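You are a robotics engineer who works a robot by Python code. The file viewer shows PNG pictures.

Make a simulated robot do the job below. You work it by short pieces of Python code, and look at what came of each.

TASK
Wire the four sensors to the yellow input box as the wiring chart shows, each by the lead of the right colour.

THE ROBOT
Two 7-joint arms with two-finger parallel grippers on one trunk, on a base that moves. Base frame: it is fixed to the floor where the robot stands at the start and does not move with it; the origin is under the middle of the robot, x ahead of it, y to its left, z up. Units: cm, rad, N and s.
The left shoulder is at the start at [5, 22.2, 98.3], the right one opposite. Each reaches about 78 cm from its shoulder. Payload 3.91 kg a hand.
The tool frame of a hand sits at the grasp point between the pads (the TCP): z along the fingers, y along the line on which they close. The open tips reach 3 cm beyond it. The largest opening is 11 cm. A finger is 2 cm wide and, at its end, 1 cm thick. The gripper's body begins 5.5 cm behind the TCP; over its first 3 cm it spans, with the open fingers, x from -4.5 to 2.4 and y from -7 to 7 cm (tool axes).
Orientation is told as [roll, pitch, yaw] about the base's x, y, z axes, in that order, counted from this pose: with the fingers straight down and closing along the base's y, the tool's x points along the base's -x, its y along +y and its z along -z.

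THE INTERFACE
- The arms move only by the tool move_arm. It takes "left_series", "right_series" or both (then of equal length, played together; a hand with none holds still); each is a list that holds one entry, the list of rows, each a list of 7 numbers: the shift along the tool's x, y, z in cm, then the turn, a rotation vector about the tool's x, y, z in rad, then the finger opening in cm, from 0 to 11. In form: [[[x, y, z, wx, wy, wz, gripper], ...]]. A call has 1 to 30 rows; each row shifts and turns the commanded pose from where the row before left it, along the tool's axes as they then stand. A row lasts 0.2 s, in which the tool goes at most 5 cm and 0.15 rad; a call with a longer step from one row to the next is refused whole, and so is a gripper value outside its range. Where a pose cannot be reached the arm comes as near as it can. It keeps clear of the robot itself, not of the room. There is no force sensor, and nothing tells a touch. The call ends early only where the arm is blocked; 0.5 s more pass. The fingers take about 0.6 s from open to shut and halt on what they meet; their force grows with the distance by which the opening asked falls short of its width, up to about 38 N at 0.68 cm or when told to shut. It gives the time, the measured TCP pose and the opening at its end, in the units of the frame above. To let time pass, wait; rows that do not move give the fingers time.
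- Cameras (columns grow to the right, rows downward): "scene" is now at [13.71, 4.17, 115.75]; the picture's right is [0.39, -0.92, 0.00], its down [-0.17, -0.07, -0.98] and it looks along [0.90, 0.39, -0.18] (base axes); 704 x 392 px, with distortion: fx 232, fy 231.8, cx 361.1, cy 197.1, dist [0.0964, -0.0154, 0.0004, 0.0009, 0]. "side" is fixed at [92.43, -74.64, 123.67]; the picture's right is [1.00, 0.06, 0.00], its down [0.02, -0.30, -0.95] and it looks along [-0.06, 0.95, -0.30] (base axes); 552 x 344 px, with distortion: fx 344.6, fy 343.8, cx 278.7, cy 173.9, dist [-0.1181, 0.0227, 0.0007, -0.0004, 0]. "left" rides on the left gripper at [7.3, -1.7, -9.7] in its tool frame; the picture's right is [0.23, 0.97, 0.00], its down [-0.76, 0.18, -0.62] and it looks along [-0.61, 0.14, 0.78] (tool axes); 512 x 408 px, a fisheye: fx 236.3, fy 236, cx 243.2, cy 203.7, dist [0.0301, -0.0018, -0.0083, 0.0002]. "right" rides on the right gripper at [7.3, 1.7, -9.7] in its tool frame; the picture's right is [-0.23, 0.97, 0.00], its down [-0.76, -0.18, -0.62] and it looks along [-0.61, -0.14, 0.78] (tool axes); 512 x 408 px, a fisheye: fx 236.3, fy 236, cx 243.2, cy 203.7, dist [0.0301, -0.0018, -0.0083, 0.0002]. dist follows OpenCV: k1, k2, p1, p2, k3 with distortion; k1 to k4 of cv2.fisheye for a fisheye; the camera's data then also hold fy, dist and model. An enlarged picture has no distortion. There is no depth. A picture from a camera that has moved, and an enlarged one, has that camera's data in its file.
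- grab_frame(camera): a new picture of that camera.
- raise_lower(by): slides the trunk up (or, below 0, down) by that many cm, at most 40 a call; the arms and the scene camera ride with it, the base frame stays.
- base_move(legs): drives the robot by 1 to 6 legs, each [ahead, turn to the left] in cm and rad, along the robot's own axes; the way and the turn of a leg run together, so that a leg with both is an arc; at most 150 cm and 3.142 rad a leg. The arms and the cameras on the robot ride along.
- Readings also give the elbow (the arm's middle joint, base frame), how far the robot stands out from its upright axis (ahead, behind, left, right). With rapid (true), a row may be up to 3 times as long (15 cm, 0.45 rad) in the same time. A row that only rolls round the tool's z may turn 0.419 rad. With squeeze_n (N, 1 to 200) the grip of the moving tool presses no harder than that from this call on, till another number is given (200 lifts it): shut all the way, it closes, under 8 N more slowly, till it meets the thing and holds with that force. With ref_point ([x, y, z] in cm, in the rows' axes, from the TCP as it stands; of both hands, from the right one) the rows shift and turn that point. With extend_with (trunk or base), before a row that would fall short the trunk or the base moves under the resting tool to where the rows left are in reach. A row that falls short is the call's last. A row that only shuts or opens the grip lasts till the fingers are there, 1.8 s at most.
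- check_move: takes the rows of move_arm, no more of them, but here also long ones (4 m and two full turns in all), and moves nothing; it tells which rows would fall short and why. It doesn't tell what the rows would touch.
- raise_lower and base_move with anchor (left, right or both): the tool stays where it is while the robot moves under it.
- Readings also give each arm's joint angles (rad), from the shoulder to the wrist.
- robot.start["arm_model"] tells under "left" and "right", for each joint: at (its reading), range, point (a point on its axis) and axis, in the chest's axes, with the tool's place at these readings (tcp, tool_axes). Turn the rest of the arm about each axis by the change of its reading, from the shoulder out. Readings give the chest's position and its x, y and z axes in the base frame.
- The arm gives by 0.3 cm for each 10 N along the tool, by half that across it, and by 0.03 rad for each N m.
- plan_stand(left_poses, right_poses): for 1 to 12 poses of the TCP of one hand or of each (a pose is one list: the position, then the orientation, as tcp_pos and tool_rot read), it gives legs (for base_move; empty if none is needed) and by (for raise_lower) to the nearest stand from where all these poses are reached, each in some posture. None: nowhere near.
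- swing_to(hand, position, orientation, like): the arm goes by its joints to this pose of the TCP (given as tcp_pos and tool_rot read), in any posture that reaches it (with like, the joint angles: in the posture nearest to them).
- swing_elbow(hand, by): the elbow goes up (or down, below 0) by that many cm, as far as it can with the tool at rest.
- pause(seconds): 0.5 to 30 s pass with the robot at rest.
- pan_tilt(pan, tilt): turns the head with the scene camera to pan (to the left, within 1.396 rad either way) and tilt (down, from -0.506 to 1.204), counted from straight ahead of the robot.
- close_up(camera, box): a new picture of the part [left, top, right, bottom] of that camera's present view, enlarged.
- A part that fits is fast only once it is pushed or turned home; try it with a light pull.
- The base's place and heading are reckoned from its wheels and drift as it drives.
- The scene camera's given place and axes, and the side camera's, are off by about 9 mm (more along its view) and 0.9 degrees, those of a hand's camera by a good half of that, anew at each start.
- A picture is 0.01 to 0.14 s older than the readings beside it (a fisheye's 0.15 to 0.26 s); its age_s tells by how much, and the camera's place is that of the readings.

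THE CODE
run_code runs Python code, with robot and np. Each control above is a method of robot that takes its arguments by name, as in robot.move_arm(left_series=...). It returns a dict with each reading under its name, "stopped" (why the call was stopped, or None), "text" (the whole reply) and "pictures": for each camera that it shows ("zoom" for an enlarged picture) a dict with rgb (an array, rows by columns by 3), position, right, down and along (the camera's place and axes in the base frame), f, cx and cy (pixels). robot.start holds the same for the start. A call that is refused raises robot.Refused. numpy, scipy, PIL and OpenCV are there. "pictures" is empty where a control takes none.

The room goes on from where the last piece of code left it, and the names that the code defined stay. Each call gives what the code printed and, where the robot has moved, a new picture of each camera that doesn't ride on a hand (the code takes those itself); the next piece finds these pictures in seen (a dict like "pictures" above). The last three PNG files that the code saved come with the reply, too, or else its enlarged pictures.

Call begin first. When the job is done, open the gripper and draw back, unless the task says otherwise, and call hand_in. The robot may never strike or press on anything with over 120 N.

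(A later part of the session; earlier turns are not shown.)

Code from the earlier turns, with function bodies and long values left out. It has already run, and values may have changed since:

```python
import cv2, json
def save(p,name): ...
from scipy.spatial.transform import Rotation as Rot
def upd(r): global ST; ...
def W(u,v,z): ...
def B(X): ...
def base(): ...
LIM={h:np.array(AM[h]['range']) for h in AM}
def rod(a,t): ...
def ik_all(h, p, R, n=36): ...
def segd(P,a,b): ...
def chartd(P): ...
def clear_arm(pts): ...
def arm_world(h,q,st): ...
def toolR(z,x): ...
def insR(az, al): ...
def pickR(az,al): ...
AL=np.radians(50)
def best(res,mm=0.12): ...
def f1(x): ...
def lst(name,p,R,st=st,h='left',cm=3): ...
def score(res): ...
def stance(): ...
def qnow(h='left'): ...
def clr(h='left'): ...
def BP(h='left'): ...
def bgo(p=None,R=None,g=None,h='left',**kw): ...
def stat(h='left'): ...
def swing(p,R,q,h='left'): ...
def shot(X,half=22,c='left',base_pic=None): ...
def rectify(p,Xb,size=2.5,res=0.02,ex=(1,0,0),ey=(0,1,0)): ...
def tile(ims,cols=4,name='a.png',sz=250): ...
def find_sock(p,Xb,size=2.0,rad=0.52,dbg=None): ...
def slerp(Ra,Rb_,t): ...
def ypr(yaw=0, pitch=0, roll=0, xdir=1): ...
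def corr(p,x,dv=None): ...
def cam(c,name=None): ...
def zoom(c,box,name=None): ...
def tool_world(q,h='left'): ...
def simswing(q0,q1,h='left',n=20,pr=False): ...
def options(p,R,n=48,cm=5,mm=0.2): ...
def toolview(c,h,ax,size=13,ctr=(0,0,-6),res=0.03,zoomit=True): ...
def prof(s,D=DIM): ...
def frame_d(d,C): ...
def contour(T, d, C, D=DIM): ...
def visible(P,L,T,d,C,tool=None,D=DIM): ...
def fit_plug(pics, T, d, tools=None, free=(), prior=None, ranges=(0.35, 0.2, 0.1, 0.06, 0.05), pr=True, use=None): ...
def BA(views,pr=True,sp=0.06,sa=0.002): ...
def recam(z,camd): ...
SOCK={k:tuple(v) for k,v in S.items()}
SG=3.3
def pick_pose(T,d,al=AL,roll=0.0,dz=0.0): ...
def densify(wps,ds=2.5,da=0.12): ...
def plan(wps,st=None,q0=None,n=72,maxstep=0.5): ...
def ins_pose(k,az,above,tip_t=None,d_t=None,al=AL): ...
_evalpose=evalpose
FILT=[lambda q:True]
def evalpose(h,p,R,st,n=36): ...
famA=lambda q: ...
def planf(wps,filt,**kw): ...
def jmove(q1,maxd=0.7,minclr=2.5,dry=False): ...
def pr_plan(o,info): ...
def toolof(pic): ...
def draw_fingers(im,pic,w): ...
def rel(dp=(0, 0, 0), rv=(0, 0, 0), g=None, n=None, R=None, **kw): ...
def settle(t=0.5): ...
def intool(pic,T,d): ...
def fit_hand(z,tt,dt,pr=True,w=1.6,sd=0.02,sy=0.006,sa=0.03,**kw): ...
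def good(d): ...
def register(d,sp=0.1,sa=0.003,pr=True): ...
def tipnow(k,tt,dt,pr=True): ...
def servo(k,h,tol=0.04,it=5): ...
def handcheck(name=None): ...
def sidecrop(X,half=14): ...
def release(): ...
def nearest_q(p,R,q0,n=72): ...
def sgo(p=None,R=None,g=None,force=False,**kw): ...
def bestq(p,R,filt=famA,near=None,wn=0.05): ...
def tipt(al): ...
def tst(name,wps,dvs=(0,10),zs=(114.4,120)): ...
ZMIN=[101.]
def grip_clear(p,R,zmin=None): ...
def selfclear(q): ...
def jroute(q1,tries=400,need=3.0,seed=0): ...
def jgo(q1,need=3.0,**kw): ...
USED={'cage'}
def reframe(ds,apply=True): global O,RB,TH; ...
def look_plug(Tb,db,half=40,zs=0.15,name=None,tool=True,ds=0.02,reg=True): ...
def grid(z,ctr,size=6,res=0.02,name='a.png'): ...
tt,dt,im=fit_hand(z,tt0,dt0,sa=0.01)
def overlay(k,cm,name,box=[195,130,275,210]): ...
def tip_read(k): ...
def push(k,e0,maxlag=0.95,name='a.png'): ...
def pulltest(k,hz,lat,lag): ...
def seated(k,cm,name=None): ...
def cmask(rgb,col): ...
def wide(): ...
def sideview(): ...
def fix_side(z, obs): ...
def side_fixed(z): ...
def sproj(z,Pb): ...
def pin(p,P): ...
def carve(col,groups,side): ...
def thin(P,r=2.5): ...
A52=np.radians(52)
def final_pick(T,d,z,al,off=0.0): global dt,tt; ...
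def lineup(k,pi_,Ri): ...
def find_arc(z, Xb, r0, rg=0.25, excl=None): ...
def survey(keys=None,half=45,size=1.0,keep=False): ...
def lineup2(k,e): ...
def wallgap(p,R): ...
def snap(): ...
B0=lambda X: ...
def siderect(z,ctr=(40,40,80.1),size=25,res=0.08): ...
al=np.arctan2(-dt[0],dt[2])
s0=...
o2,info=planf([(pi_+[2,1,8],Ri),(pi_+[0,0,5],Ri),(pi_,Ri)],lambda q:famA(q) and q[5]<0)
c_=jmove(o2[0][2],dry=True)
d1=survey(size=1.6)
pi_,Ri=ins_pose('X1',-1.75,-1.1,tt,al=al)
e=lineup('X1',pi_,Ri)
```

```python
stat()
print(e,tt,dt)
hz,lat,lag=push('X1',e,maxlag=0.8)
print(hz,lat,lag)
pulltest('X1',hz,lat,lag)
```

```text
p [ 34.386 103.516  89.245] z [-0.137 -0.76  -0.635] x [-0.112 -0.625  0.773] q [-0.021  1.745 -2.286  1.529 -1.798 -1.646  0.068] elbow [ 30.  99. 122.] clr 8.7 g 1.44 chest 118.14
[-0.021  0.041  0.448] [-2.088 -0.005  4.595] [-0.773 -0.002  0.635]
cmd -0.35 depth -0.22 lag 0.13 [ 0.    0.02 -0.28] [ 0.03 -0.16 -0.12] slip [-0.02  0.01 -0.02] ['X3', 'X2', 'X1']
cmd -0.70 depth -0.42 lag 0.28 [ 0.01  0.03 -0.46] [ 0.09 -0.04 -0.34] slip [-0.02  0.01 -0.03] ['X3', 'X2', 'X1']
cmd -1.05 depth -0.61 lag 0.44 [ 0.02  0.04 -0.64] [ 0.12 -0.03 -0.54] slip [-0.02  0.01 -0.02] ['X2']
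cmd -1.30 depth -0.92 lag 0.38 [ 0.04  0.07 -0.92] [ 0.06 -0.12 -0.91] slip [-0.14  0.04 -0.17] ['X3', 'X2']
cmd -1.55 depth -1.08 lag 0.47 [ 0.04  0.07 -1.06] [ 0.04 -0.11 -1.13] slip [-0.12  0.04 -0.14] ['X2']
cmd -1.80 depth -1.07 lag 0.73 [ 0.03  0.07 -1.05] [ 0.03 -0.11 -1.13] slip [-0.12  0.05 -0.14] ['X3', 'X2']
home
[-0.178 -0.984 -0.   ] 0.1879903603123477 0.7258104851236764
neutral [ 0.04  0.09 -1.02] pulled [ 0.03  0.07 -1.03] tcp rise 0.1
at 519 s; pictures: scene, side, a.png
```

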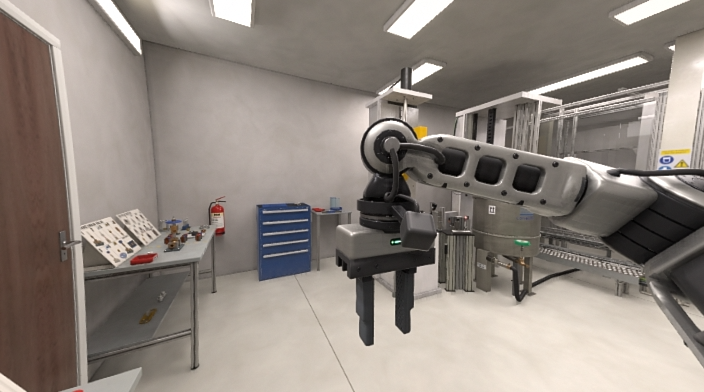

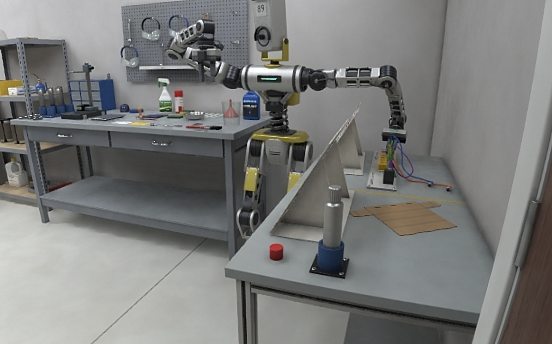

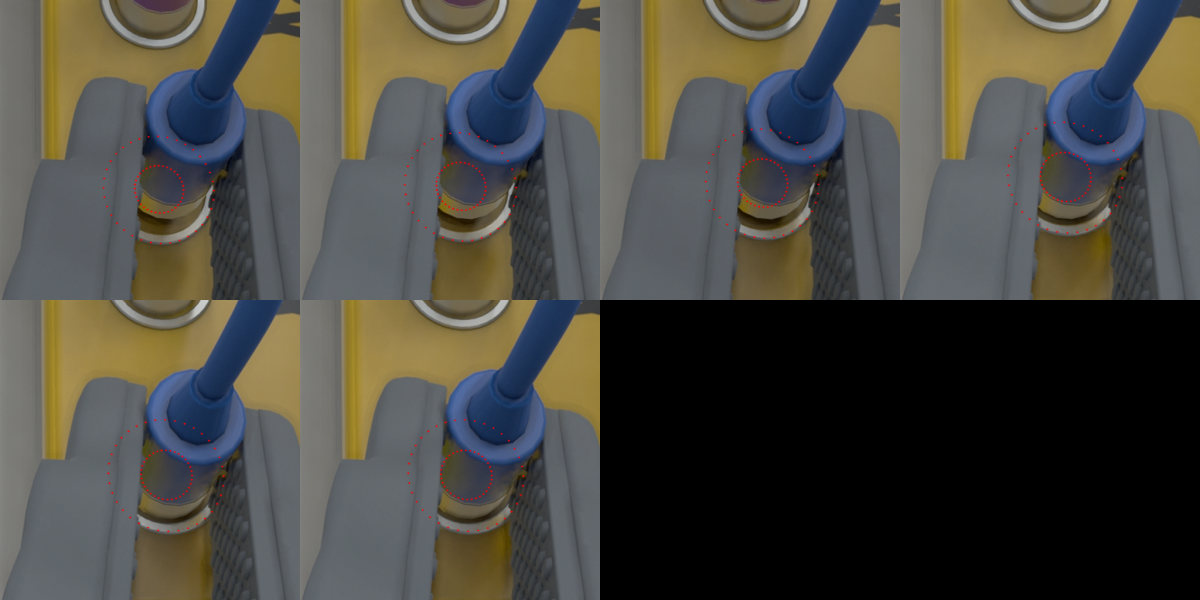

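```python
import inspect
rel(g=3.0,n=1); rel(n=2)
p,R=BP()
rel(-2.5*R[:,2]+np.array([0,0,1.5]))
USED.add('X1')
stat()
```

```text
p [ 34.933 105.257  90.985] z [-0.141 -0.762 -0.633] x [-0.11  -0.623  0.775] q [-0.138  1.709 -2.288  1.487 -1.754 -1.766  0.068] elbow [ 30.  98. 121.] clr 8.6 g 3.02 chest 118.13
at 521 s; pictures: scene, side
```

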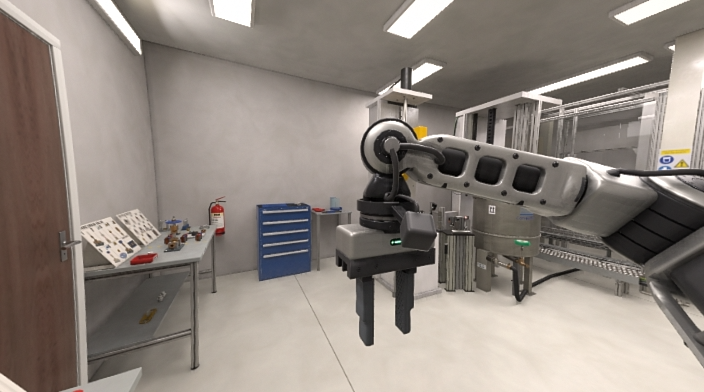

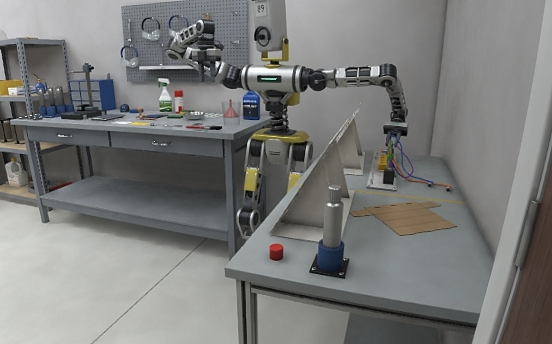

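```python
d=survey(); cm=register(d); im=seated('X1',cm,'a.png')
sgo([37,107,98],insR(-np.pi/2,0.7)); stat()
save(cam('left')['rgb'],'b.png')
print(LIM['left'],ZMIN,SG,AL)
```

```text
reg ['X3', 'X2', 'X1'] [-0.04 -0.11 -0.11] [ 0.9 -0.2 -0.3] rms 0.54
fit n 115 med 0.0098 inl 0.83 {}
X1 seat [ 0.007  0.044 -1.194] [ 0.     0.019 -1.   ]
p [ 37.071 106.898  98.085] z [ 0.002 -0.645 -0.764] x [ 0.001 -0.764  0.645] q [-0.246  1.962 -2.265  1.649 -1.787 -1.651  0.241] elbow [ 28.  96. 128.] clr 11.8 g 3.02 chest 118.13
[[-1.152  2.967]
 [-0.401  2.566]
 [-2.566  2.566]
 [ 0.035  2.513]
 [-2.862  2.862]
 [-2.007  2.007]
 [-3.002  3.002]] [88] 3.3 0.8726646259971648
at 522 s; pictures: scene, side, a.png, b.png
```

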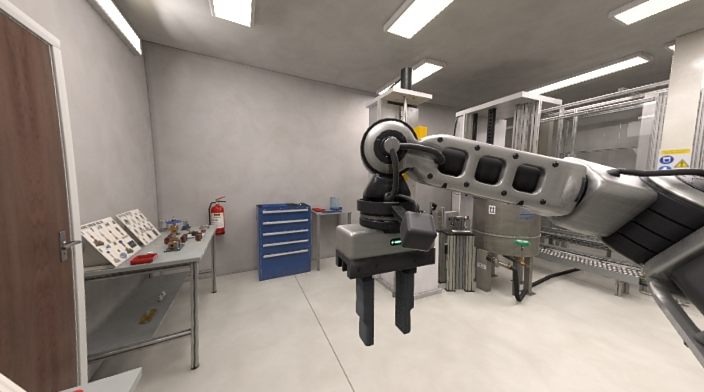

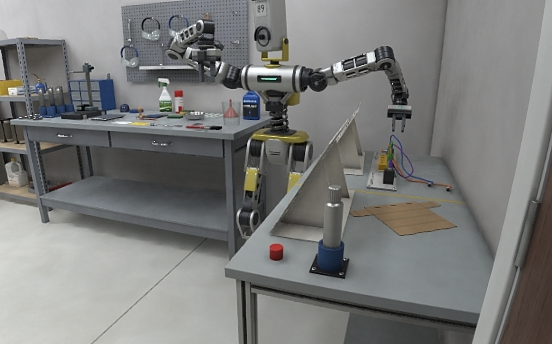

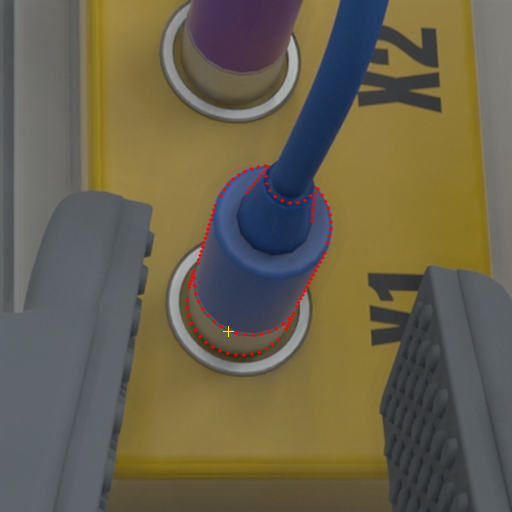

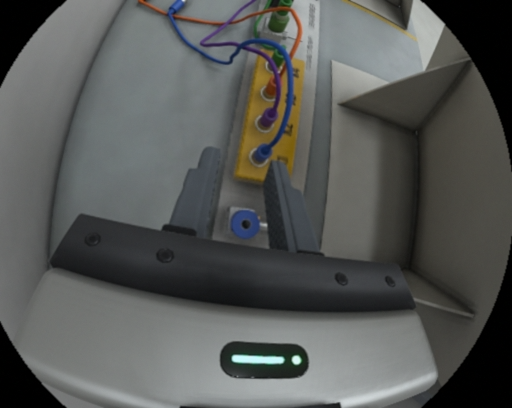

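```python
sgo([42,104,103],insR(-np.pi/2,0.6)); stat()
w1=wide()
save(np.hstack([cv2.resize(w['rgb'],(600,577)) for w in w1]),'a.png')
try:
    sgo([48,98,104],insR(-np.pi/2,0.6)); stat()
except Exception as ex: print(ex)
w2=wide()
save(np.hstack([cv2.resize(w['rgb'],(600,577)) for w in w2]),'b.png')
sv=sideview(); save(sv,'c.png')
```

```text
p [ 42.074 103.883 102.855] z [-0.001 -0.567 -0.824] x [-0.006 -0.824  0.567] q [-0.351  2.103 -2.136  1.527 -1.859 -1.595  0.496] elbow [ 27.  94. 131.] clr 14.4 g 3.02 chest 118.13
p [ 48.032  98.049 103.945] z [-0.001 -0.563 -0.826] x [ 0.009 -0.826  0.563] q [-0.401  2.101 -1.967  1.293 -1.861 -1.539  0.78 ] elbow [ 27.  93. 131.] clr 14.2 g 3.02 chest 118.13
at 527 s; pictures: scene, side, a.png, b.png, c.png
```

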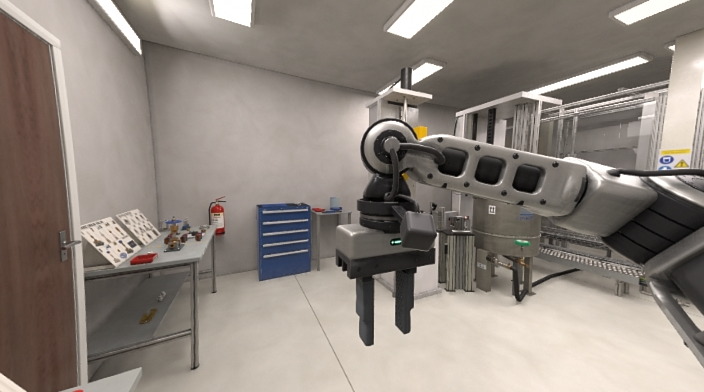

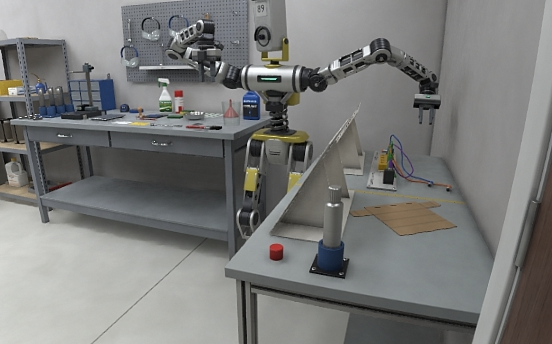

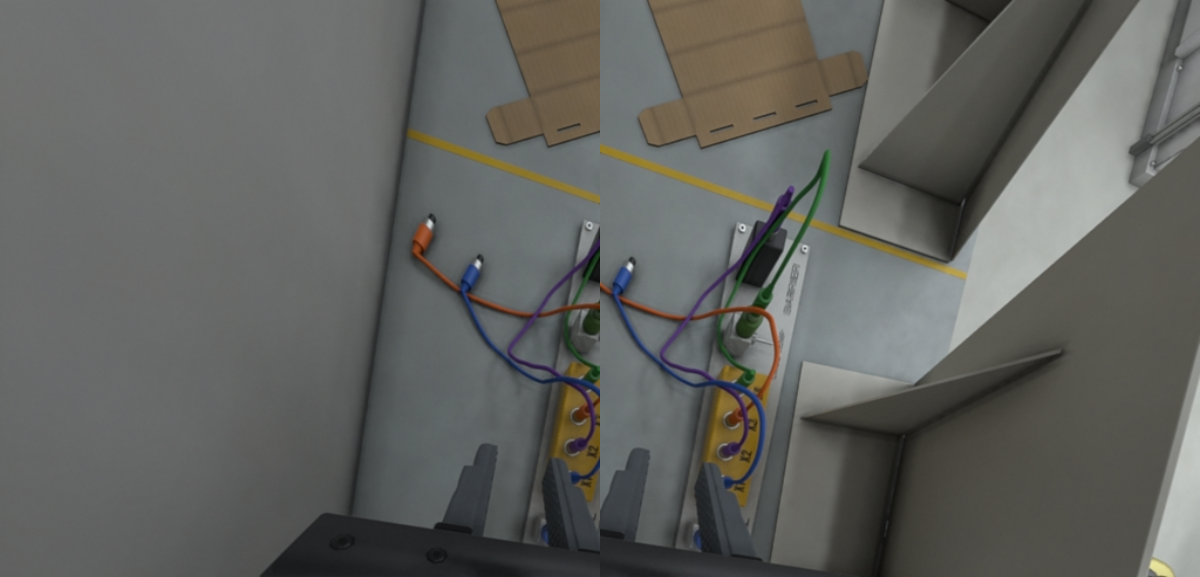

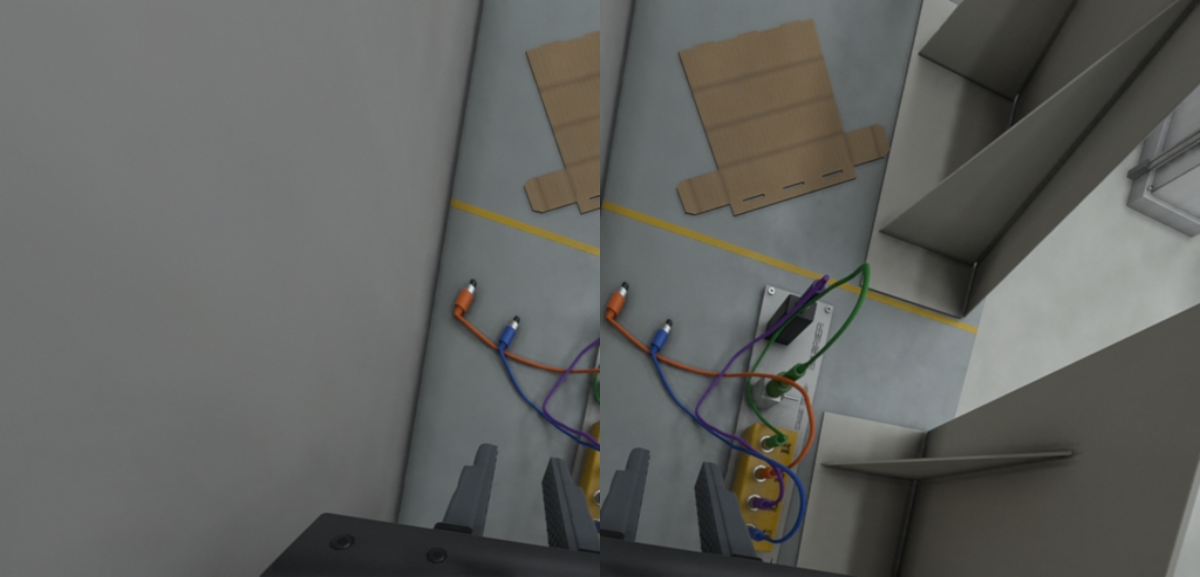

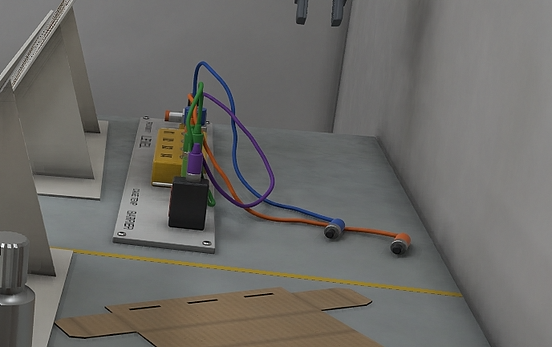

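```python
for col in ('blue','orange','purple','green'):
    try:
        P=thin(carve(col,[w1,w2],sv),2.5); print(col); print(P[np.argsort(P[:,1])].round(1))
    except Exception as ex: print(col,ex)
d=survey(); cm=register(d)
z=recam(shot(W(52,79,80.75),45,base_pic=cm),cm)
grid(z,(53,78,80.75),8,0.025,'a.png')
save(z['rgb'],'b.png')
```

```text
blue 'blue'
orange 'orange'
purple 'purple'
green 'green'
reg ['X4', 'X3', 'X2'] [-0.   -0.11 -0.02] [-2.4 -0.2  0.6] rms 0.17
at 527 s; pictures: a.png, b.png
```

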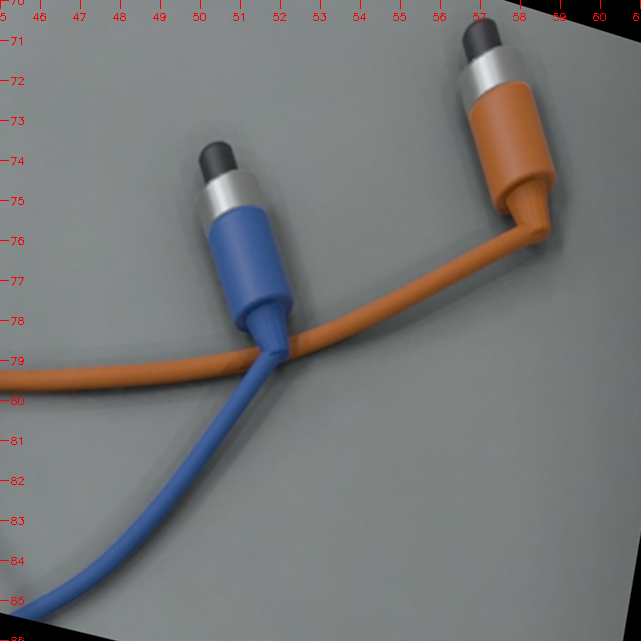

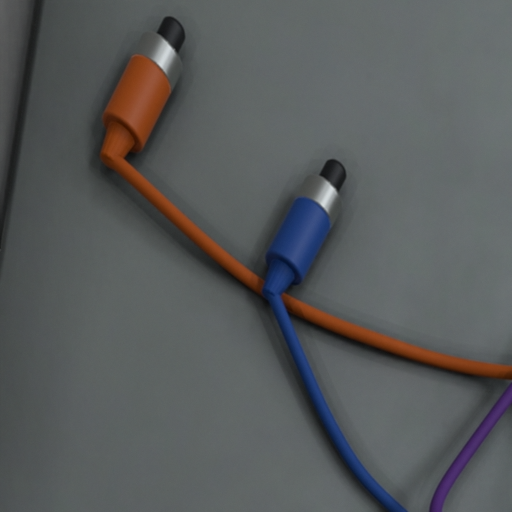

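```python
dd0=np.array([-0.274,-0.962,0]); T,dB,z=look_plug(np.array([50.4,73.8,80.75]),dd0,half=30,name='a.png',ds=0.05)
pp,Rp=pick_pose(T,dB,A52); print(pp,wallgap(pp,Rp)); print(stance(),s0)
```

```text
reg ['X4', 'X3', 'X2'] [ 0.   -0.11 -0.02] [-2.5 -0.2  0.5] rms 0.18
fit n 124 med 0.0044 inl 1.0 {}
plug [50.313 73.609 80.543] [-0.296 -0.955 -0.009] tool [ 48.102  97.95  103.993]
[51.656 77.952 82.979] 2.5049045787427744
(np.float64(-22.308538542021257), np.float64(103.41472875922457), np.float64(-1.589579035833138), np.float64(118.10504744699983)) (np.float64(-21.73482858082744), np.float64(101.87456947845016), np.float64(-1.59266810576245), np.float64(117.98693513781437))
at 527 s; pictures: scene, side, a.png
```

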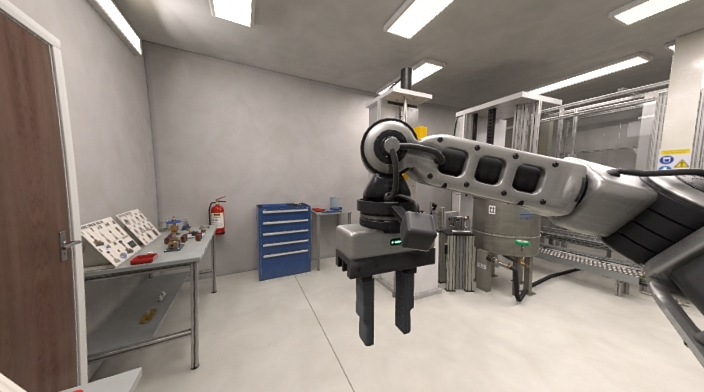

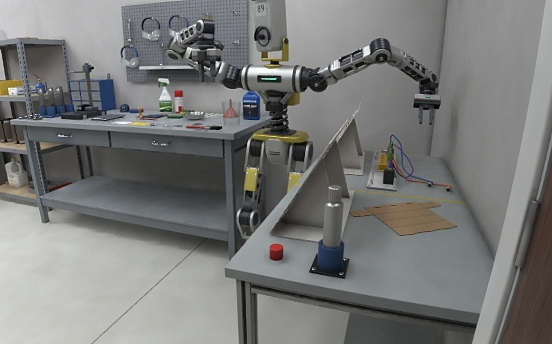

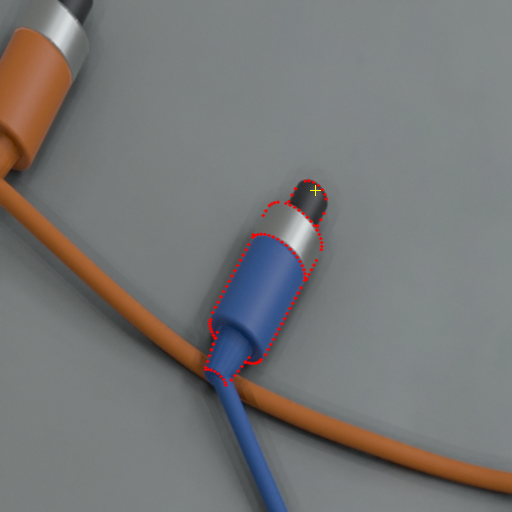

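```python
for col in 'bopg':
    P=thin(carve(col,[w1,w2],sv),3.0); print(col,[tuple(x) for x in P[np.argsort(P[:,1])].round(0).astype(int).tolist()])
fP=lambda q:famA(q) and q[5]>0
fN=lambda q:famA(q) and q[5]<0
pp,Rp=pick_pose(T,dB,A52,dz=0.0)
for nm,ff in (('P',fP),('N',fN)):
    o,info=planf([(pp+[0,0,12],Rp),(pp,Rp)],ff); print('pick',nm); pr_plan(o,info)
for k in ('lev','prox'):
  for az in (1.57,2.0,2.4,2.7,2.9,3.14,3.4):
    pi_,Ri=ins_pose(k,az,-1.1,tipt(A52),al=A52)
    for nm,ff in (('P',fP),('N',fN)):
        o,info=planf([(pi_+[0,0,7],Ri),(pi_,Ri)],ff)
        if o: print(k,az,nm,info,o[-1][2].round(2))
```

```text
b [(51, 77, 81), (52, 78, 81), (51, 80, 81), (49, 82, 81), (47, 85, 80), (44, 86, 81), (42, 88, 82), (40, 89, 84), (40, 91, 88), (38, 92, 91), (40, 92, 91), (39, 92, 92), (34, 92, 90), (37, 93, 94), (34, 94, 93), (35, 96, 95), (34, 100, 93), (34, 101, 91), (34, 101, 87)]
o [(58, 74, 81), (59, 76, 81), (57, 76, 81), (54, 78, 81), (33, 78, 84), (50, 79, 81), (47, 79, 81), (44, 79, 81), (42, 80, 82), (39, 80, 84), (37, 81, 87), (35, 83, 90), (34, 88, 92), (37, 89, 85), (33, 91, 80), (34, 91, 92), (35, 93, 88), (35, 94, 90)]
p [(35, 71, 89), (35, 72, 89), (37, 73, 87), (38, 75, 85), (40, 76, 83), (41, 79, 82), (43, 81, 82), (44, 84, 82), (44, 85, 85), (43, 86, 80), (44, 86, 83), (44, 87, 84), (38, 87, 82), (43, 88, 86), (36, 89, 84), (41, 90, 88), (36, 90, 86), (39, 91, 90), (36, 94, 92), (35, 96, 84), (36, 98, 91)]
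g [(34, 72, 91), (34, 73, 94), (37, 74, 85), (35, 74, 91), (37, 75, 83), (35, 76, 96), (37, 78, 83), (34, 79, 92), (35, 79, 95), (34, 80, 89), (38, 81, 81), (37, 81, 82), (35, 81, 94), (35, 81, 91), (35, 83, 88), (37, 83, 82), (36, 84, 89), (34, 88, 87), (35, 89, 89), (36, 90, 91)]
pick P
('no ik', array([51.7, 78. , 85.4]))
pick N
('no ik', array([51.7, 78. , 85.4]))
lev 1.57 P (0.26, 'clr', 7.8, 'margin', 0.24) [-0.88  2.2  -1.    1.83 -0.84  0.66  2.67]
lev 1.57 N (0.04, 'clr', 8.1, 'margin', 0.36) [ 0.5   2.   -1.68  1.83  1.59 -1.31 -0.17]
lev 2.0 P (0.05, 'clr', 11.6, 'margin', 0.36) [-0.55  1.99 -1.17  1.52 -0.64  1.07  2.64]
lev 2.0 N (0.03, 'clr', 11.6, 'margin', 0.44) [ 0.4   1.93 -1.67  1.52  2.03 -1.35 -0.25]
lev 2.4 P (0.04, 'clr', 10.2, 'margin', 0.4) [-0.54  1.86 -1.27  1.23 -0.31  1.33  2.6 ]
lev 2.4 N (0.03, 'clr', 10.4, 'margin', 0.43) [ 0.37  1.85 -1.79  1.23  2.43 -1.46 -0.32]
lev 2.7 P (0.04, 'clr', 8.4, 'margin', 0.39) [-0.64  1.75 -1.32  1.03 -0.03  1.52  2.61]
lev 2.7 N (0.17, 'clr', 9.0, 'margin', 0.29) [ 0.8   1.83 -2.2   1.03  2.58 -1.61 -0.25]
lev 2.9 P (0.12, 'clr', 7.3, 'margin', 0.3) [-0.67  1.68 -1.39  0.91  0.15  1.65  2.65]
lev 2.9 N (0.61, 'clr', 8.1, 'margin', 0.1) [ 1.05  1.83 -2.46  0.91  2.69 -1.69 -0.19]
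lev 3.14 P (0.49, 'clr', 6.1, 'margin', 0.2) [-0.17  1.59 -2.    0.8   0.37  1.78  2.73]
lev 3.14 N (1.02, 'clr', 5.8, 'margin', 0.08) [ 1.55  2.04 -2.48  0.8   2.41 -1.87  0.09]
lev 3.4 P (1.23, 'clr', 5.0, 'margin', 0.09) [ 1.62  2.13 -2.48  0.75 -0.65  1.89 -2.9 ]
lev 3.4 N (1.14, 'clr', 5.0, 'margin', 0.09) [ 1.62  2.13 -2.48  0.75  2.49 -1.89  0.24]
prox 1.57 P (0.14, 'clr', 8.1, 'margin', 0.29) [-0.76  2.04 -1.29  1.84 -1.03  0.47  2.71]
prox 1.57 N (0.07, 'clr', 8.0, 'margin', 0.33) [-0.13  2.01 -1.63  1.84  1.76 -0.74 -0.26]
prox 2.0 P (0.04, 'clr', 11.5, 'margin', 0.37) [ 0.12  1.93 -1.82  1.52 -0.89  1.01  2.63]
prox 2.0 N (0.03, 'clr', 11.5, 'margin', 0.39) [ 0.27  1.95 -1.9   1.52  2.17 -1.06 -0.47]
prox 2.4 P (0.03, 'clr', 9.8, 'margin', 0.51) [ 0.17  1.79 -2.04  1.18 -0.41  1.26  2.48]
prox 2.4 N (0.08, 'clr', 10.2, 'margin', 0.3) [ 0.63  1.88 -2.26  1.18  2.48 -1.34 -0.53]
prox 2.7 P (0.09, 'clr', 6.3, 'margin', 0.46) [-0.53  1.6  -1.73  0.91  0.14  1.51  2.35]
prox 2.7 N (0.56, 'clr', 6.1, 'margin', 0.17) [ 1.53  2.15 -2.4   0.91  1.96 -1.82 -0.26]
prox 2.9 P (0.64, 'clr', 3.7, 'margin', 0.24) [-0.25  1.46 -2.29  0.71  0.49  1.73  2.36]
prox 2.9 N (1.21, 'clr', 4.4, 'margin', 0.09) [ 1.66  2.15 -2.46  0.71  2.01 -1.92 -0.23]
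at 527 s; pictures: none, as the robot has not moved
```

```python
s0=stance()
tst('pick',[(pp+[0,0,10],Rp),(pp,Rp)],dvs=(0,-5,-10,-15,-20,-28),zs=(114.4,118))
for az in (1.57,2.0):
    pi_,Ri=ins_pose('lev',az,-1.1,tipt(A52),al=A52)
    tst('lev%.1f'%az,[(pi_+[0,0,7],Ri),(pi_,Ri)],dvs=(-10,-20),zs=(114.4,118))
```

```text
lev1.6 -10 114.4 P (0.2, 'clr', 7.9, 'margin', 0.23) [-0.68  2.14 -1.41  1.9  -0.94  0.45  2.57]
lev1.6 -10 114.4 N (0.2, 'clr', 8.1, 'margin', 0.22) [-0.2   2.13 -1.63  1.9   1.84 -0.68 -0.36]
lev1.6 -10 118 P (0.15, 'clr', 8.1, 'margin', 0.3) [-0.75  2.04 -1.31  1.84 -1.03  0.46  2.7 ]
lev1.6 -10 118 N (0.08, 'clr', 8.1, 'margin', 0.31) [ 0.    2.02 -1.72  1.84  1.7  -0.78 -0.25]
lev1.6 -20 114.4 P (0.08, 'clr', 8.1, 'margin', 0.34) [-0.33  1.97 -1.89  1.8  -1.15  0.31  2.59]
lev1.6 -20 114.4 N (0.08, 'clr', 8.1, 'margin', 0.34) [-0.33  1.97 -1.89  1.8   1.99 -0.31 -0.55]
lev1.6 -20 118 P (0.13, 'clr', 8.1, 'margin', 0.36) [-0.56  1.86 -1.68  1.74 -1.1   0.27  2.64]
lev1.6 -20 118 N (0.05, 'clr', 8.1, 'margin', 0.36) [ 0.14  1.94 -2.14  1.74  1.67 -0.5  -0.32]
lev2.0 -10 114.4 P (0.05, 'clr', 10.0, 'margin', 0.33) [-0.14  2.02 -1.71  1.58 -0.73  0.96  2.49]
lev2.0 -10 114.4 N (0.05, 'clr', 10.0, 'margin', 0.33) [-0.14  2.02 -1.71  1.58  2.41 -0.96 -0.65]
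lev2.0 -10 118 P (0.03, 'clr', 11.6, 'margin', 0.38) [ 0.13  1.94 -1.84  1.51 -0.89  1.01  2.62]
lev2.0 -10 118 N (0.03, 'clr', 11.6, 'margin', 0.39) [ 0.31  1.96 -1.93  1.51  2.16 -1.07 -0.47]
lev2.0 -20 114.4 P (0.03, 'clr', 8.3, 'margin', 0.42) [ 0.02  1.9  -2.14  1.45 -0.54  0.78  2.2 ]
lev2.0 -20 114.4 N (0.04, 'clr', 8.8, 'margin', 0.35) [ 0.18  1.94 -2.22  1.45  2.47 -0.82 -0.86]
lev2.0 -20 118 P (0.03, 'clr', 9.8, 'margin', 0.42) [-0.03  1.79 -2.12  1.39 -0.46  0.75  2.2 ]
lev2.0 -20 118 N (0.08, 'clr', 10.3, 'margin', 0.3) [ 0.2   1.83 -2.26  1.39  2.54 -0.78 -0.86]
at 527 s; pictures: none, as the robot has not moved
```

```python
cB=T-SG*dB; print(cB)
for az in (-1.75,-1.65,-1.55,-1.45):
    d_=np.array([np.cos(az),np.sin(az),0]); p_,R_=pick_pose(cB+SG*d_,d_,A52)
    print(az,p_.round(1),round(wallgap(p_,R_),1))
    tst('pick',[(p_+[0,0,10],R_),(p_,R_)],dvs=(0,-10,-20),zs=(114.4,118))
```

```text
[51.288 76.761 80.573]
-1.75 [51.5 78.  83. ] 3.4
pick -10 114.4 P (0.59, 'clr', 2.8, 'margin', 0.65) [ 0.23  1.63 -1.9   0.72  0.81  1.2   0.96]
pick -10 114.4 N (0.59, 'clr', 2.8, 'margin', 0.37) [ 0.23  1.63 -1.9   0.72 -2.33 -1.2  -2.18]
pick -10 118 P (0.6, 'clr', 3.4, 'margin', 0.36) [ 0.28  1.47 -2.11  0.56  0.99  1.25  0.95]
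pick -10 118 N (0.63, 'clr', 3.4, 'margin', 0.31) [ 0.28  1.47 -2.11  0.56 -2.15 -1.25 -2.19]
-1.65 [51.4 78.  83. ] 4.3
pick 0 114.4 P (0.51, 'clr', 3.2, 'margin', 0.61) [-0.32  1.64 -0.95  0.79  0.46  0.92  1.26]
pick 0 114.4 N (0.55, 'clr', 3.4, 'margin', 0.31) [-0.66  1.67 -0.71  0.79 -2.55 -0.94 -1.93]
pick 0 118 P (0.4, 'clr', 3.9, 'margin', 0.61) [-0.    1.5  -1.14  0.65  0.29  0.92  1.3 ]
pick 0 118 N (1.5, 'clr', 4.1, 'margin', 0.08) [ 0.46  1.5  -1.7   0.65 -2.72 -0.94 -1.88]
pick -10 114.4 P (0.28, 'clr', 4.0, 'margin', 0.6) [ 0.24  1.69 -1.87  0.85  0.83  1.09  0.98]
pick -10 114.4 N (0.29, 'clr', 4.0, 'margin', 0.37) [ 0.24  1.69 -1.87  0.85 -2.31 -1.09 -2.16]
pick -10 118 P (0.3, 'clr', 5.1, 'margin', 0.4) [-0.64  1.55 -1.04  0.72  0.89  1.11  0.97]
pick -10 118 N (0.3, 'clr', 5.1, 'margin', 0.4) [-0.64  1.55 -1.04  0.72 -2.25 -1.11 -2.17]
pick -20 118 P (1.36, 'clr', 2.6, 'margin', 0.17) [-0.44  1.42 -1.76  0.56  1.35  1.4   0.84]
pick -20 118 N (1.36, 'clr', 2.6, 'margin', 0.17) [-0.44  1.42 -1.76  0.56 -1.79 -1.4  -2.3 ]
-1.55 [51.3 78.  83. ] 5.1
pick 0 114.4 P (0.25, 'clr', 4.5, 'margin', 0.54) [-0.53  1.73 -0.89  0.91  0.72  0.85  1.2 ]
pick 0 114.4 N (0.25, 'clr', 4.5, 'margin', 0.44) [-0.53  1.73 -0.89  0.91 -2.42 -0.85 -1.94]
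pick 0 118 P (0.37, 'clr', 5.2, 'margin', 0.54) [-0.61  1.56 -0.59  0.79  0.41  0.8   1.3 ]
pick 0 118 N (0.6, 'clr', 5.2, 'margin', 0.13) [-0.61  1.56 -0.59  0.79 -2.73 -0.8  -1.84]
pick -10 114.4 P (0.15, 'clr', 4.9, 'margin', 0.55) [ 0.27  1.74 -1.86  0.96  0.86  0.98  0.99]
pick -10 114.4 N (0.15, 'clr', 4.9, 'margin', 0.37) [ 0.27  1.74 -1.86  0.96 -2.29 -0.98 -2.15]
pick -10 118 P (0.13, 'clr', 6.1, 'margin', 0.62) [-0.52  1.61 -1.22  0.85  1.03  1.03  0.94]
pick -10 118 N (0.13, 'clr', 6.1, 'margin', 0.62) [-0.52  1.61 -1.22  0.85 -2.11 -1.03 -2.2 ]
pick -20 114.4 P (0.7, 'clr', 2.7, 'margin', 0.49) [-0.3   1.6  -1.9   0.85  1.39  1.36  0.8 ]
pick -20 114.4 N (0.7, 'clr', 2.7, 'margin', 0.49) [-0.3   1.6  -1.9   0.85 -1.75 -1.36 -2.34]
-1.45 [51.1 78.  83. ] 5.4
pick 0 114.4 P (0.13, 'clr', 5.2, 'margin', 0.51) [-0.33  1.75 -1.06  1.01  0.75  0.73  1.22]
pick 0 114.4 N (0.13, 'clr', 5.2, 'margin', 0.47) [-0.33  1.75 -1.06  1.01 -2.39 -0.73 -1.92]
pick 0 118 P (0.11, 'clr', 6.3, 'margin', 0.62) [-0.11  1.62 -1.15  0.9   0.56  0.69  1.28]
pick 0 118 N (0.17, 'clr', 6.3, 'margin', 0.28) [-0.11  1.62 -1.15  0.9  -2.59 -0.69 -1.86]
pick -10 114.4 P (0.09, 'clr', 5.7, 'margin', 0.51) [ 0.29  1.78 -1.85  1.06  0.89  0.88  1.01]
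pick -10 114.4 N (0.09, 'clr', 5.7, 'margin', 0.38) [ 0.29  1.78 -1.85  1.06 -2.25 -0.88 -2.13]
pick -10 118 P (0.08, 'clr', 7.1, 'margin', 0.6) [ 0.35  1.67 -1.96  0.96  0.97  0.9   0.97]
pick -10 118 N (0.08, 'clr', 7.1, 'margin', 0.46) [ 0.35  1.67 -1.96  0.96 -2.18 -0.9  -2.17]
pick -20 114.4 P (0.31, 'clr', 4.0, 'margin', 0.33) [ 0.16  1.67 -2.23  0.96  1.32  1.24  0.81]
pick -20 114.4 N (0.31, 'clr', 4.0, 'margin', 0.33) [ 0.16  1.67 -2.23  0.96 -1.82 -1.24 -2.33]
pick -20 118 P (0.48, 'clr', 5.1, 'margin', 0.33) [-0.82  1.54 -1.29  0.85  1.39  1.24  0.82]
pick -20 118 N (0.48, 'clr', 5.1, 'margin', 0.33) [-0.82  1.54 -1.29  0.85 -1.75 -1.24 -2.32]
at 527 s; pictures: none, as the robot has not moved
```

```python
sgo([44,104,104],insR(-np.pi/2,0.4)); stat()
r=robot.base_move(legs=[[10,0]]); print(r['stopped']); 
try: upd(r)
except Exception as ex: print('upd',ex)
settle(); stat(); print(stance())
```

```text
p [ 43.782 103.886 103.855] z [-0.002 -0.388 -0.922] x [-0.002 -0.922  0.388] q [-0.496  2.161 -2.047  1.489 -1.93  -1.492  0.613] elbow [ 26.  91. 131.] clr 14.5 g 3.02 chest 117.84
None
p [ 43.537  93.89  103.755] z [-0.003 -0.387 -0.922] x [-0.001 -0.922  0.387] q [-0.494  2.159 -2.049  1.487 -1.93  -1.494  0.613] elbow [ 25.  81. 132.] clr 14.5 g 3.02 chest 117.99
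(np.float64(-22.10206880220784), np.float64(93.66448926234342), np.float64(-1.587579035833138), np.float64(117.96504744699983))
at 531 s; pictures: scene, side
```

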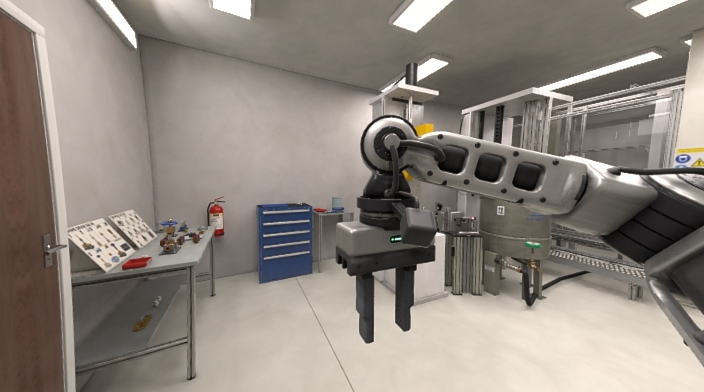

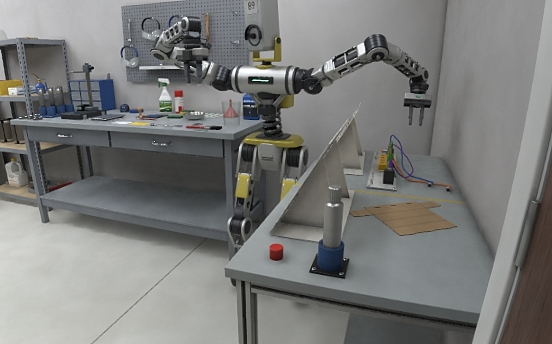

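```python
sgo([42,98,104],insR(-np.pi/2,0.05)); stat(); settle()
d=survey(size=1.6); print(list(good(d))); reframe([d]); 
d=survey(); cm=register(d); save(cam('left')['rgb'],'a.png')
az=-1.6; d_=np.array([np.cos(az),np.sin(az),0]); p_,R_=pick_pose(cB+SG*d_,d_,A52)
p0,R0=BP()
for sgn in (1,-1):
    wps=[(p0,R0),([43,95,104],rod([0,0,1],sgn*1.55)@R0),([44,92,104],ypr(0,0,0,1)),([50,82,98],pickR(-1.55,1.1)),(p_+[0,0,10],R_),(p_,R_)]
    wps=[(np.array(a,float),b) for a,b in wps]
    o,info=planf(wps,famA,q0=qnow()); print(sgn); pr_plan(o,info)
```

```text
p [ 42.013  98.099 104.145] z [-0.001 -0.048 -0.999] x [-0.002 -0.999  0.048] q [-0.702  2.218 -1.984  1.588 -2.044 -1.299  0.613] elbow [ 24.  77. 131.] clr 14.4 g 3.02 chest 117.86
['X1', 'prox']
reframe [-0.136  0.379  0.038  0.001] n 2 rms 0.3337162962277875
reg ['X4', 'X2', 'X1', 'prox'] [-0.02  0.12 -0.12] [-1.4  0.8 -0.7] rms 0.36
1
('no continuous path',)
-1
(1.65, 'clr', 5.8, 'margin', 0.25)
   [ 42.2  97.7 104.1] [-0.78  2.21 -1.96  1.6  -2.   -1.34  0.59] 13.9 0.35
   [ 43.5  93.5 104. ] [-0.81  2.3  -1.83  1.56 -2.1  -1.27 -1.57] 14.6 0.27
   [51.3 78.  83. ] [-0.73  1.61 -1.03  0.83 -2.11 -1.08 -2.22] 5.8 0.42
at 533 s; pictures: scene, side, a.png
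```

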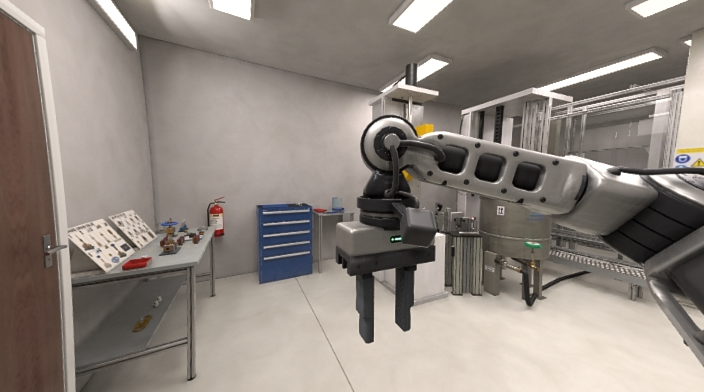

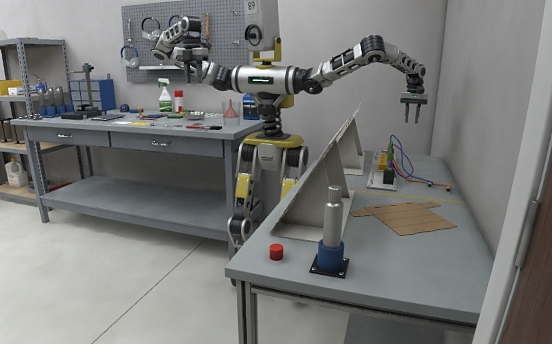

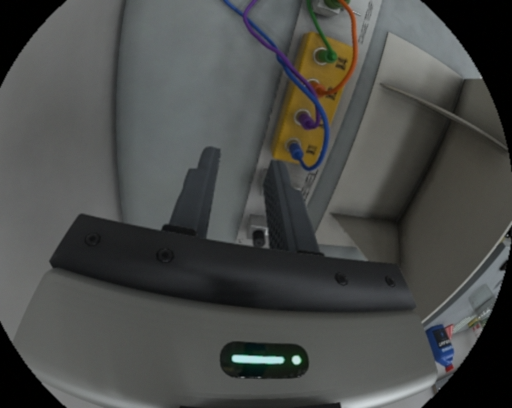

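```python
sgo([43,95,104],rod([0,0,1],-1.55)@R0); sgo([44,92,104],ypr(0,0,0,1)); stat()
settle(); d=survey(); cm=register(d)
sgo([50,82,98],pickR(-1.55,1.1)); stat()
sgo(p_+[0,0,7],R_,g=3.6); stat()
T,dB,z=look_plug(T+[0,0,0.15],dB,half=55,name='a.png',ds=0.05,reg=False)
save(cam('left')['rgb'],'b.png'); save(sideview(),'c.png')
```

```text
Traceback (most recent call last):
  File "code123", line 1, in <module>
    sgo([43,95,104],rod([0,0,1],-1.55)@R0); sgo([44,92,104],ypr(0,0,0,1)); stat()
    ~~~^^^^^^^^^^^^^^^^^^^^^^^^^^^^^^^^^^^
  File "code47", line 15, in sgo
    if (x is None or x[1]<min(0.08,m0-0.01) or x[0]<2.5) and not force: raise RuntimeError('look-ahead fails at %s %s'%(pp_.round(1),x))
                                                                        ^^^^^^^^^^^^^^^^^^^^^^^^^^^^^^^^^^^^^^^^^^^^^^^^^^^^^^^^^^^^^^^^
RuntimeError: look-ahead fails at [ 42.2  97.6 104.1] None
at 533 s; pictures: none, as the robot has not moved
```

```python
print(FILT)
print(qnow())
p0,R0=BP()
for pp_,RR in densify([(p0,R0),(np.array([43,95,104.]),rod([0,0,1],-1.55)@R0)],4,0.15)[:3]:
    print(pp_,nearest_q(pp_,RR,qnow(),120))
    print([x[2].round(2) for x in sorted(_evalpose('left',pp_,RR,stance(),120),key=lambda x:np.abs(x[2]-qnow()).max())[:3]])
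```

```text
[<function planf.<locals>.<lambda> at 0x7f4fe3853380>]
[-0.7    2.218 -1.984  1.587 -2.044 -1.299  0.613]
[ 42.162  97.701 104.117] None
[array([-1.1 ,  2.16, -1.9 ,  1.64, -1.76, -1.5 ,  2.06]), array([-1.04,  2.17, -1.91,  1.64, -1.79, -1.46,  2.07]), array([-0.97,  2.19, -1.93,  1.64, -1.83, -1.43,  2.08])]
[ 42.238  97.455 104.106] None
[array([-1.1 ,  2.16, -1.89,  1.63, -1.76, -1.51,  1.93]), array([-1.04,  2.17, -1.91,  1.63, -1.8 , -1.48,  1.94]), array([-0.98,  2.18, -1.92,  1.63, -1.83, -1.44,  1.95])]
[ 42.314  97.21  104.096] None
[array([-1.11,  2.16, -1.89,  1.62, -1.76, -1.52,  1.8 ]), array([-1.05,  2.17, -1.91,  1.62, -1.8 , -1.49,  1.81]), array([-0.98,  2.18, -1.92,  1.62, -1.84, -1.45,  1.82])]
at 533 s; pictures: none, as the robot has not moved
```

```python
import types,dis
def gl(code):
    s={i.argval for i in dis.get_instructions(code) if i.opname in('LOAD_GLOBAL',)}
    for c in code.co_consts:
        if isinstance(c,types.CodeType): s|=gl(c)
    return s
use={}
for n_,f_ in list(globals().items()):
    if isinstance(f_,types.FunctionType) and f_.__code__.co_filename.startswith('code'):
        for g_ in gl(f_.__code__):
            if g_ in globals() and not callable(globals()[g_]) and not isinstance(globals()[g_],types.ModuleType): use.setdefault(g_,[]).append(n_)
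for k_,v_ in use.items(): print(k_,v_[:6])
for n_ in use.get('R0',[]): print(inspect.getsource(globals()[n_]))
```

```text
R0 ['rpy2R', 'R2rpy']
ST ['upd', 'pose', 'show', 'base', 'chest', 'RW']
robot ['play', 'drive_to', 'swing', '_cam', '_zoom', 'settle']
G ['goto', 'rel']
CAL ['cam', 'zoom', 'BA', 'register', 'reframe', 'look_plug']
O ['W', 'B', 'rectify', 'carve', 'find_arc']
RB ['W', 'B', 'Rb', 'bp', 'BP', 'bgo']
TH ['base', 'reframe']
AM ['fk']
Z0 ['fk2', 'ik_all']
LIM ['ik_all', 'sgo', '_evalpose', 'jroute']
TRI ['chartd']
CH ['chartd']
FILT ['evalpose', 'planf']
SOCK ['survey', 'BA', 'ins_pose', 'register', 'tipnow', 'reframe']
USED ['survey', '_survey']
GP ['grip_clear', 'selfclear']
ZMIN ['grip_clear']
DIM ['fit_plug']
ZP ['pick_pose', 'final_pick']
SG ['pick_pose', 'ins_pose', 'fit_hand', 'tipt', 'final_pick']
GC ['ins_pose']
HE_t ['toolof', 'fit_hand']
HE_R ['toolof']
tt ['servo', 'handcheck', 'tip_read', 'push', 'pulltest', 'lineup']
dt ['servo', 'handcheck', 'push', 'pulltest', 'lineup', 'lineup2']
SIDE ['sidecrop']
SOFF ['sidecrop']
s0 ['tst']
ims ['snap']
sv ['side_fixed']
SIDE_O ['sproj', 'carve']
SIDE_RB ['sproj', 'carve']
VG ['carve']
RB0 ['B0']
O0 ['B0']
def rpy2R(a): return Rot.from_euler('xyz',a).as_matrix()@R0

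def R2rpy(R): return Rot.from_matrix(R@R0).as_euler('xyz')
at 533 s; pictures: none, as the robot has not moved
```

```python
R0=np.diag([-1.,1.,-1.])
def rpy2R(a): return Rot.from_euler('xyz',a).as_matrix()@np.diag([-1.,1.,-1.])
def R2rpy(R): return Rot.from_matrix(R@np.diag([-1.,1.,-1.])).as_euler('xyz')
stat()
pa,Ra=BP(); assert abs(Ra[1,0]+1)<0.01
sgo([43,95,104],rod([0,0,1],-1.55)@Ra); sgo([44,92,104],ypr(0,0,0,1)); stat()
settle(); d=survey(); cm=register(d)
sgo([50,82,98],pickR(-1.55,1.1)); stat()
sgo(p_+[0,0,7],R_,g=3.6); stat()
T,dB,z=look_plug(T+[0,0,0.15],dB,half=55,name='a.png',ds=0.05,reg=False)
save(cam('left')['rgb'],'b.png'); save(sideview(),'c.png')
```

```text
p [ 42.162  97.701 104.117] z [-0.002 -0.046 -0.999] x [-0.005 -0.999  0.046] q [-0.7    2.218 -1.984  1.587 -2.044 -1.299  0.613] elbow [ 25.  77. 131.] clr 14.3 g 3.02 chest 117.85
p [ 43.769  91.878 104.017] z [ 0.005 -0.001 -1.   ] x [ 0.002  1.    -0.001] q [-0.457  2.381 -1.799  1.573 -2.417 -1.04  -2.171] elbow [ 22.  79. 136.] clr 16.3 g 3.02 chest 117.86
reg ['X4', 'X3', 'X2'] [-0.04  0.03  0.02] [-0.1  1.1 -2.4] rms 0.27
p [50.202 82.127 97.857] z [ 0.003 -0.456 -0.89 ] x [-0.022  0.889 -0.456] q [-0.218  2.093 -1.689  1.225 -2.229 -1.121 -2.11 ] elbow [ 27.  85. 131.] clr 13.8 g 3.02 chest 117.86
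p [51.359 78.027 89.927] z [-0.022 -0.612 -0.791] x [ 0.028  0.79  -0.612] q [-0.126  1.808 -1.627  0.995 -2.159 -1.108 -2.197] elbow [ 29.  87. 123.] clr 9.6 g 3.63 chest 117.86
fit n 118 med 0.0034 inl 0.97 {}
plug [50.301 73.559 80.645] [-0.294 -0.956 -0.004] tool [51.324 78.044 89.935]
at 551 s; pictures: scene, side, a.png, b.png, c.png
```

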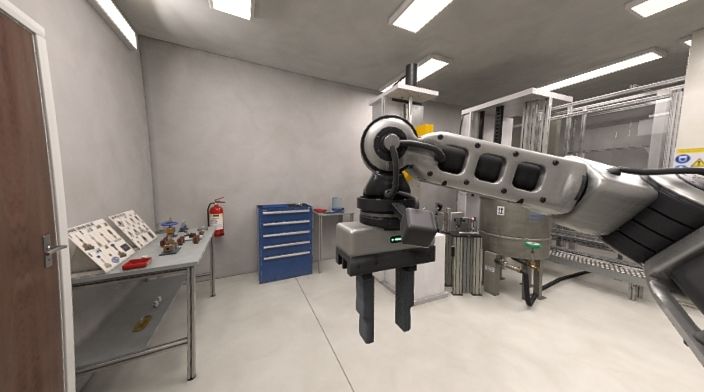

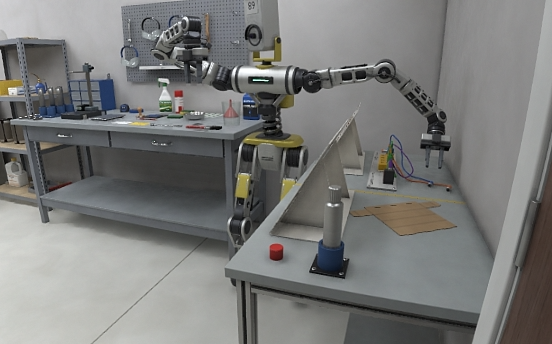

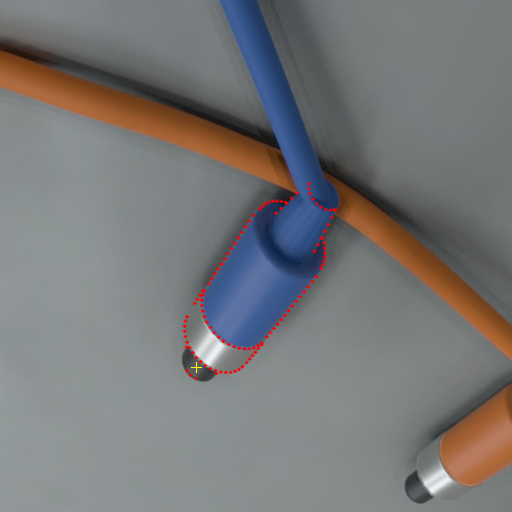

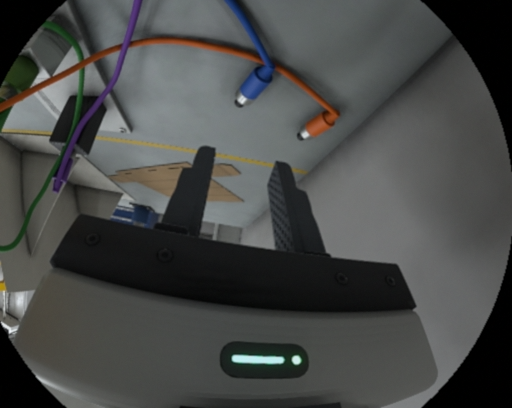

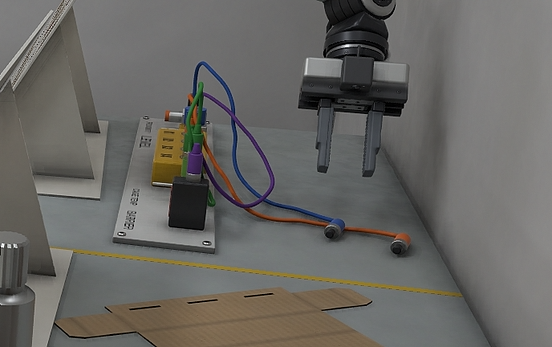

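```python
cB=T-SG*dB; Rn=BP()[1]; d_=Rn[:,2]*[1,1,0]; d_/=np.linalg.norm(d_)
p_,R_=pick_pose(cB+SG*d_,d_,A52,dz=0.0)
dp=p_-B(toolof(z)[0]); print(dp)
rel(dp+[0,0,2.5]); T,dB,z=look_plug(T,dB,half=65,ds=0.02,reg=False); stat()
cB=T-SG*dB; p_,R_=pick_pose(cB+SG*d_,d_,A52,dz=0.0); dp=p_-B(toolof(z)[0]); print(dp)
rel(dp+[0,0,0.05],n=4); T,dB,z=look_plug(T,dB,half=70,ds=0.02,reg=False,name='a.png'); stat()
save(sideview(),'b.png')
```

```text
[-0.013 -0.085 -6.956]
fit n 112 med 0.0062 inl 0.96 {}
plug [50.226 73.64  80.756] [-0.287 -0.958 -0.011] tool [51.194 77.898 85.534]
p [51.268 77.786 85.357] z [-0.02  -0.612 -0.791] x [ 0.028  0.79  -0.612] q [-0.122  1.681 -1.604  0.894 -2.166 -1.073 -2.208] elbow [ 30.  87. 119.] clr 7.3 g 3.63 chest 117.86
[ 0.02   0.149 -2.555]
fit n 108 med 0.0063 inl 0.95 {}
plug [50.283 73.512 80.754] [-0.297 -0.955 -0.003] tool [51.344 77.969 83.068]
p [51.32  78.017 82.877] z [-0.02  -0.612 -0.791] x [ 0.028  0.79  -0.612] q [-0.124  1.597 -1.597  0.806 -2.171 -1.07  -2.201] elbow [ 30.  87. 116.] clr 5.7 g 3.63 chest 117.86
at 554 s; pictures: scene, side, a.png, b.png
```

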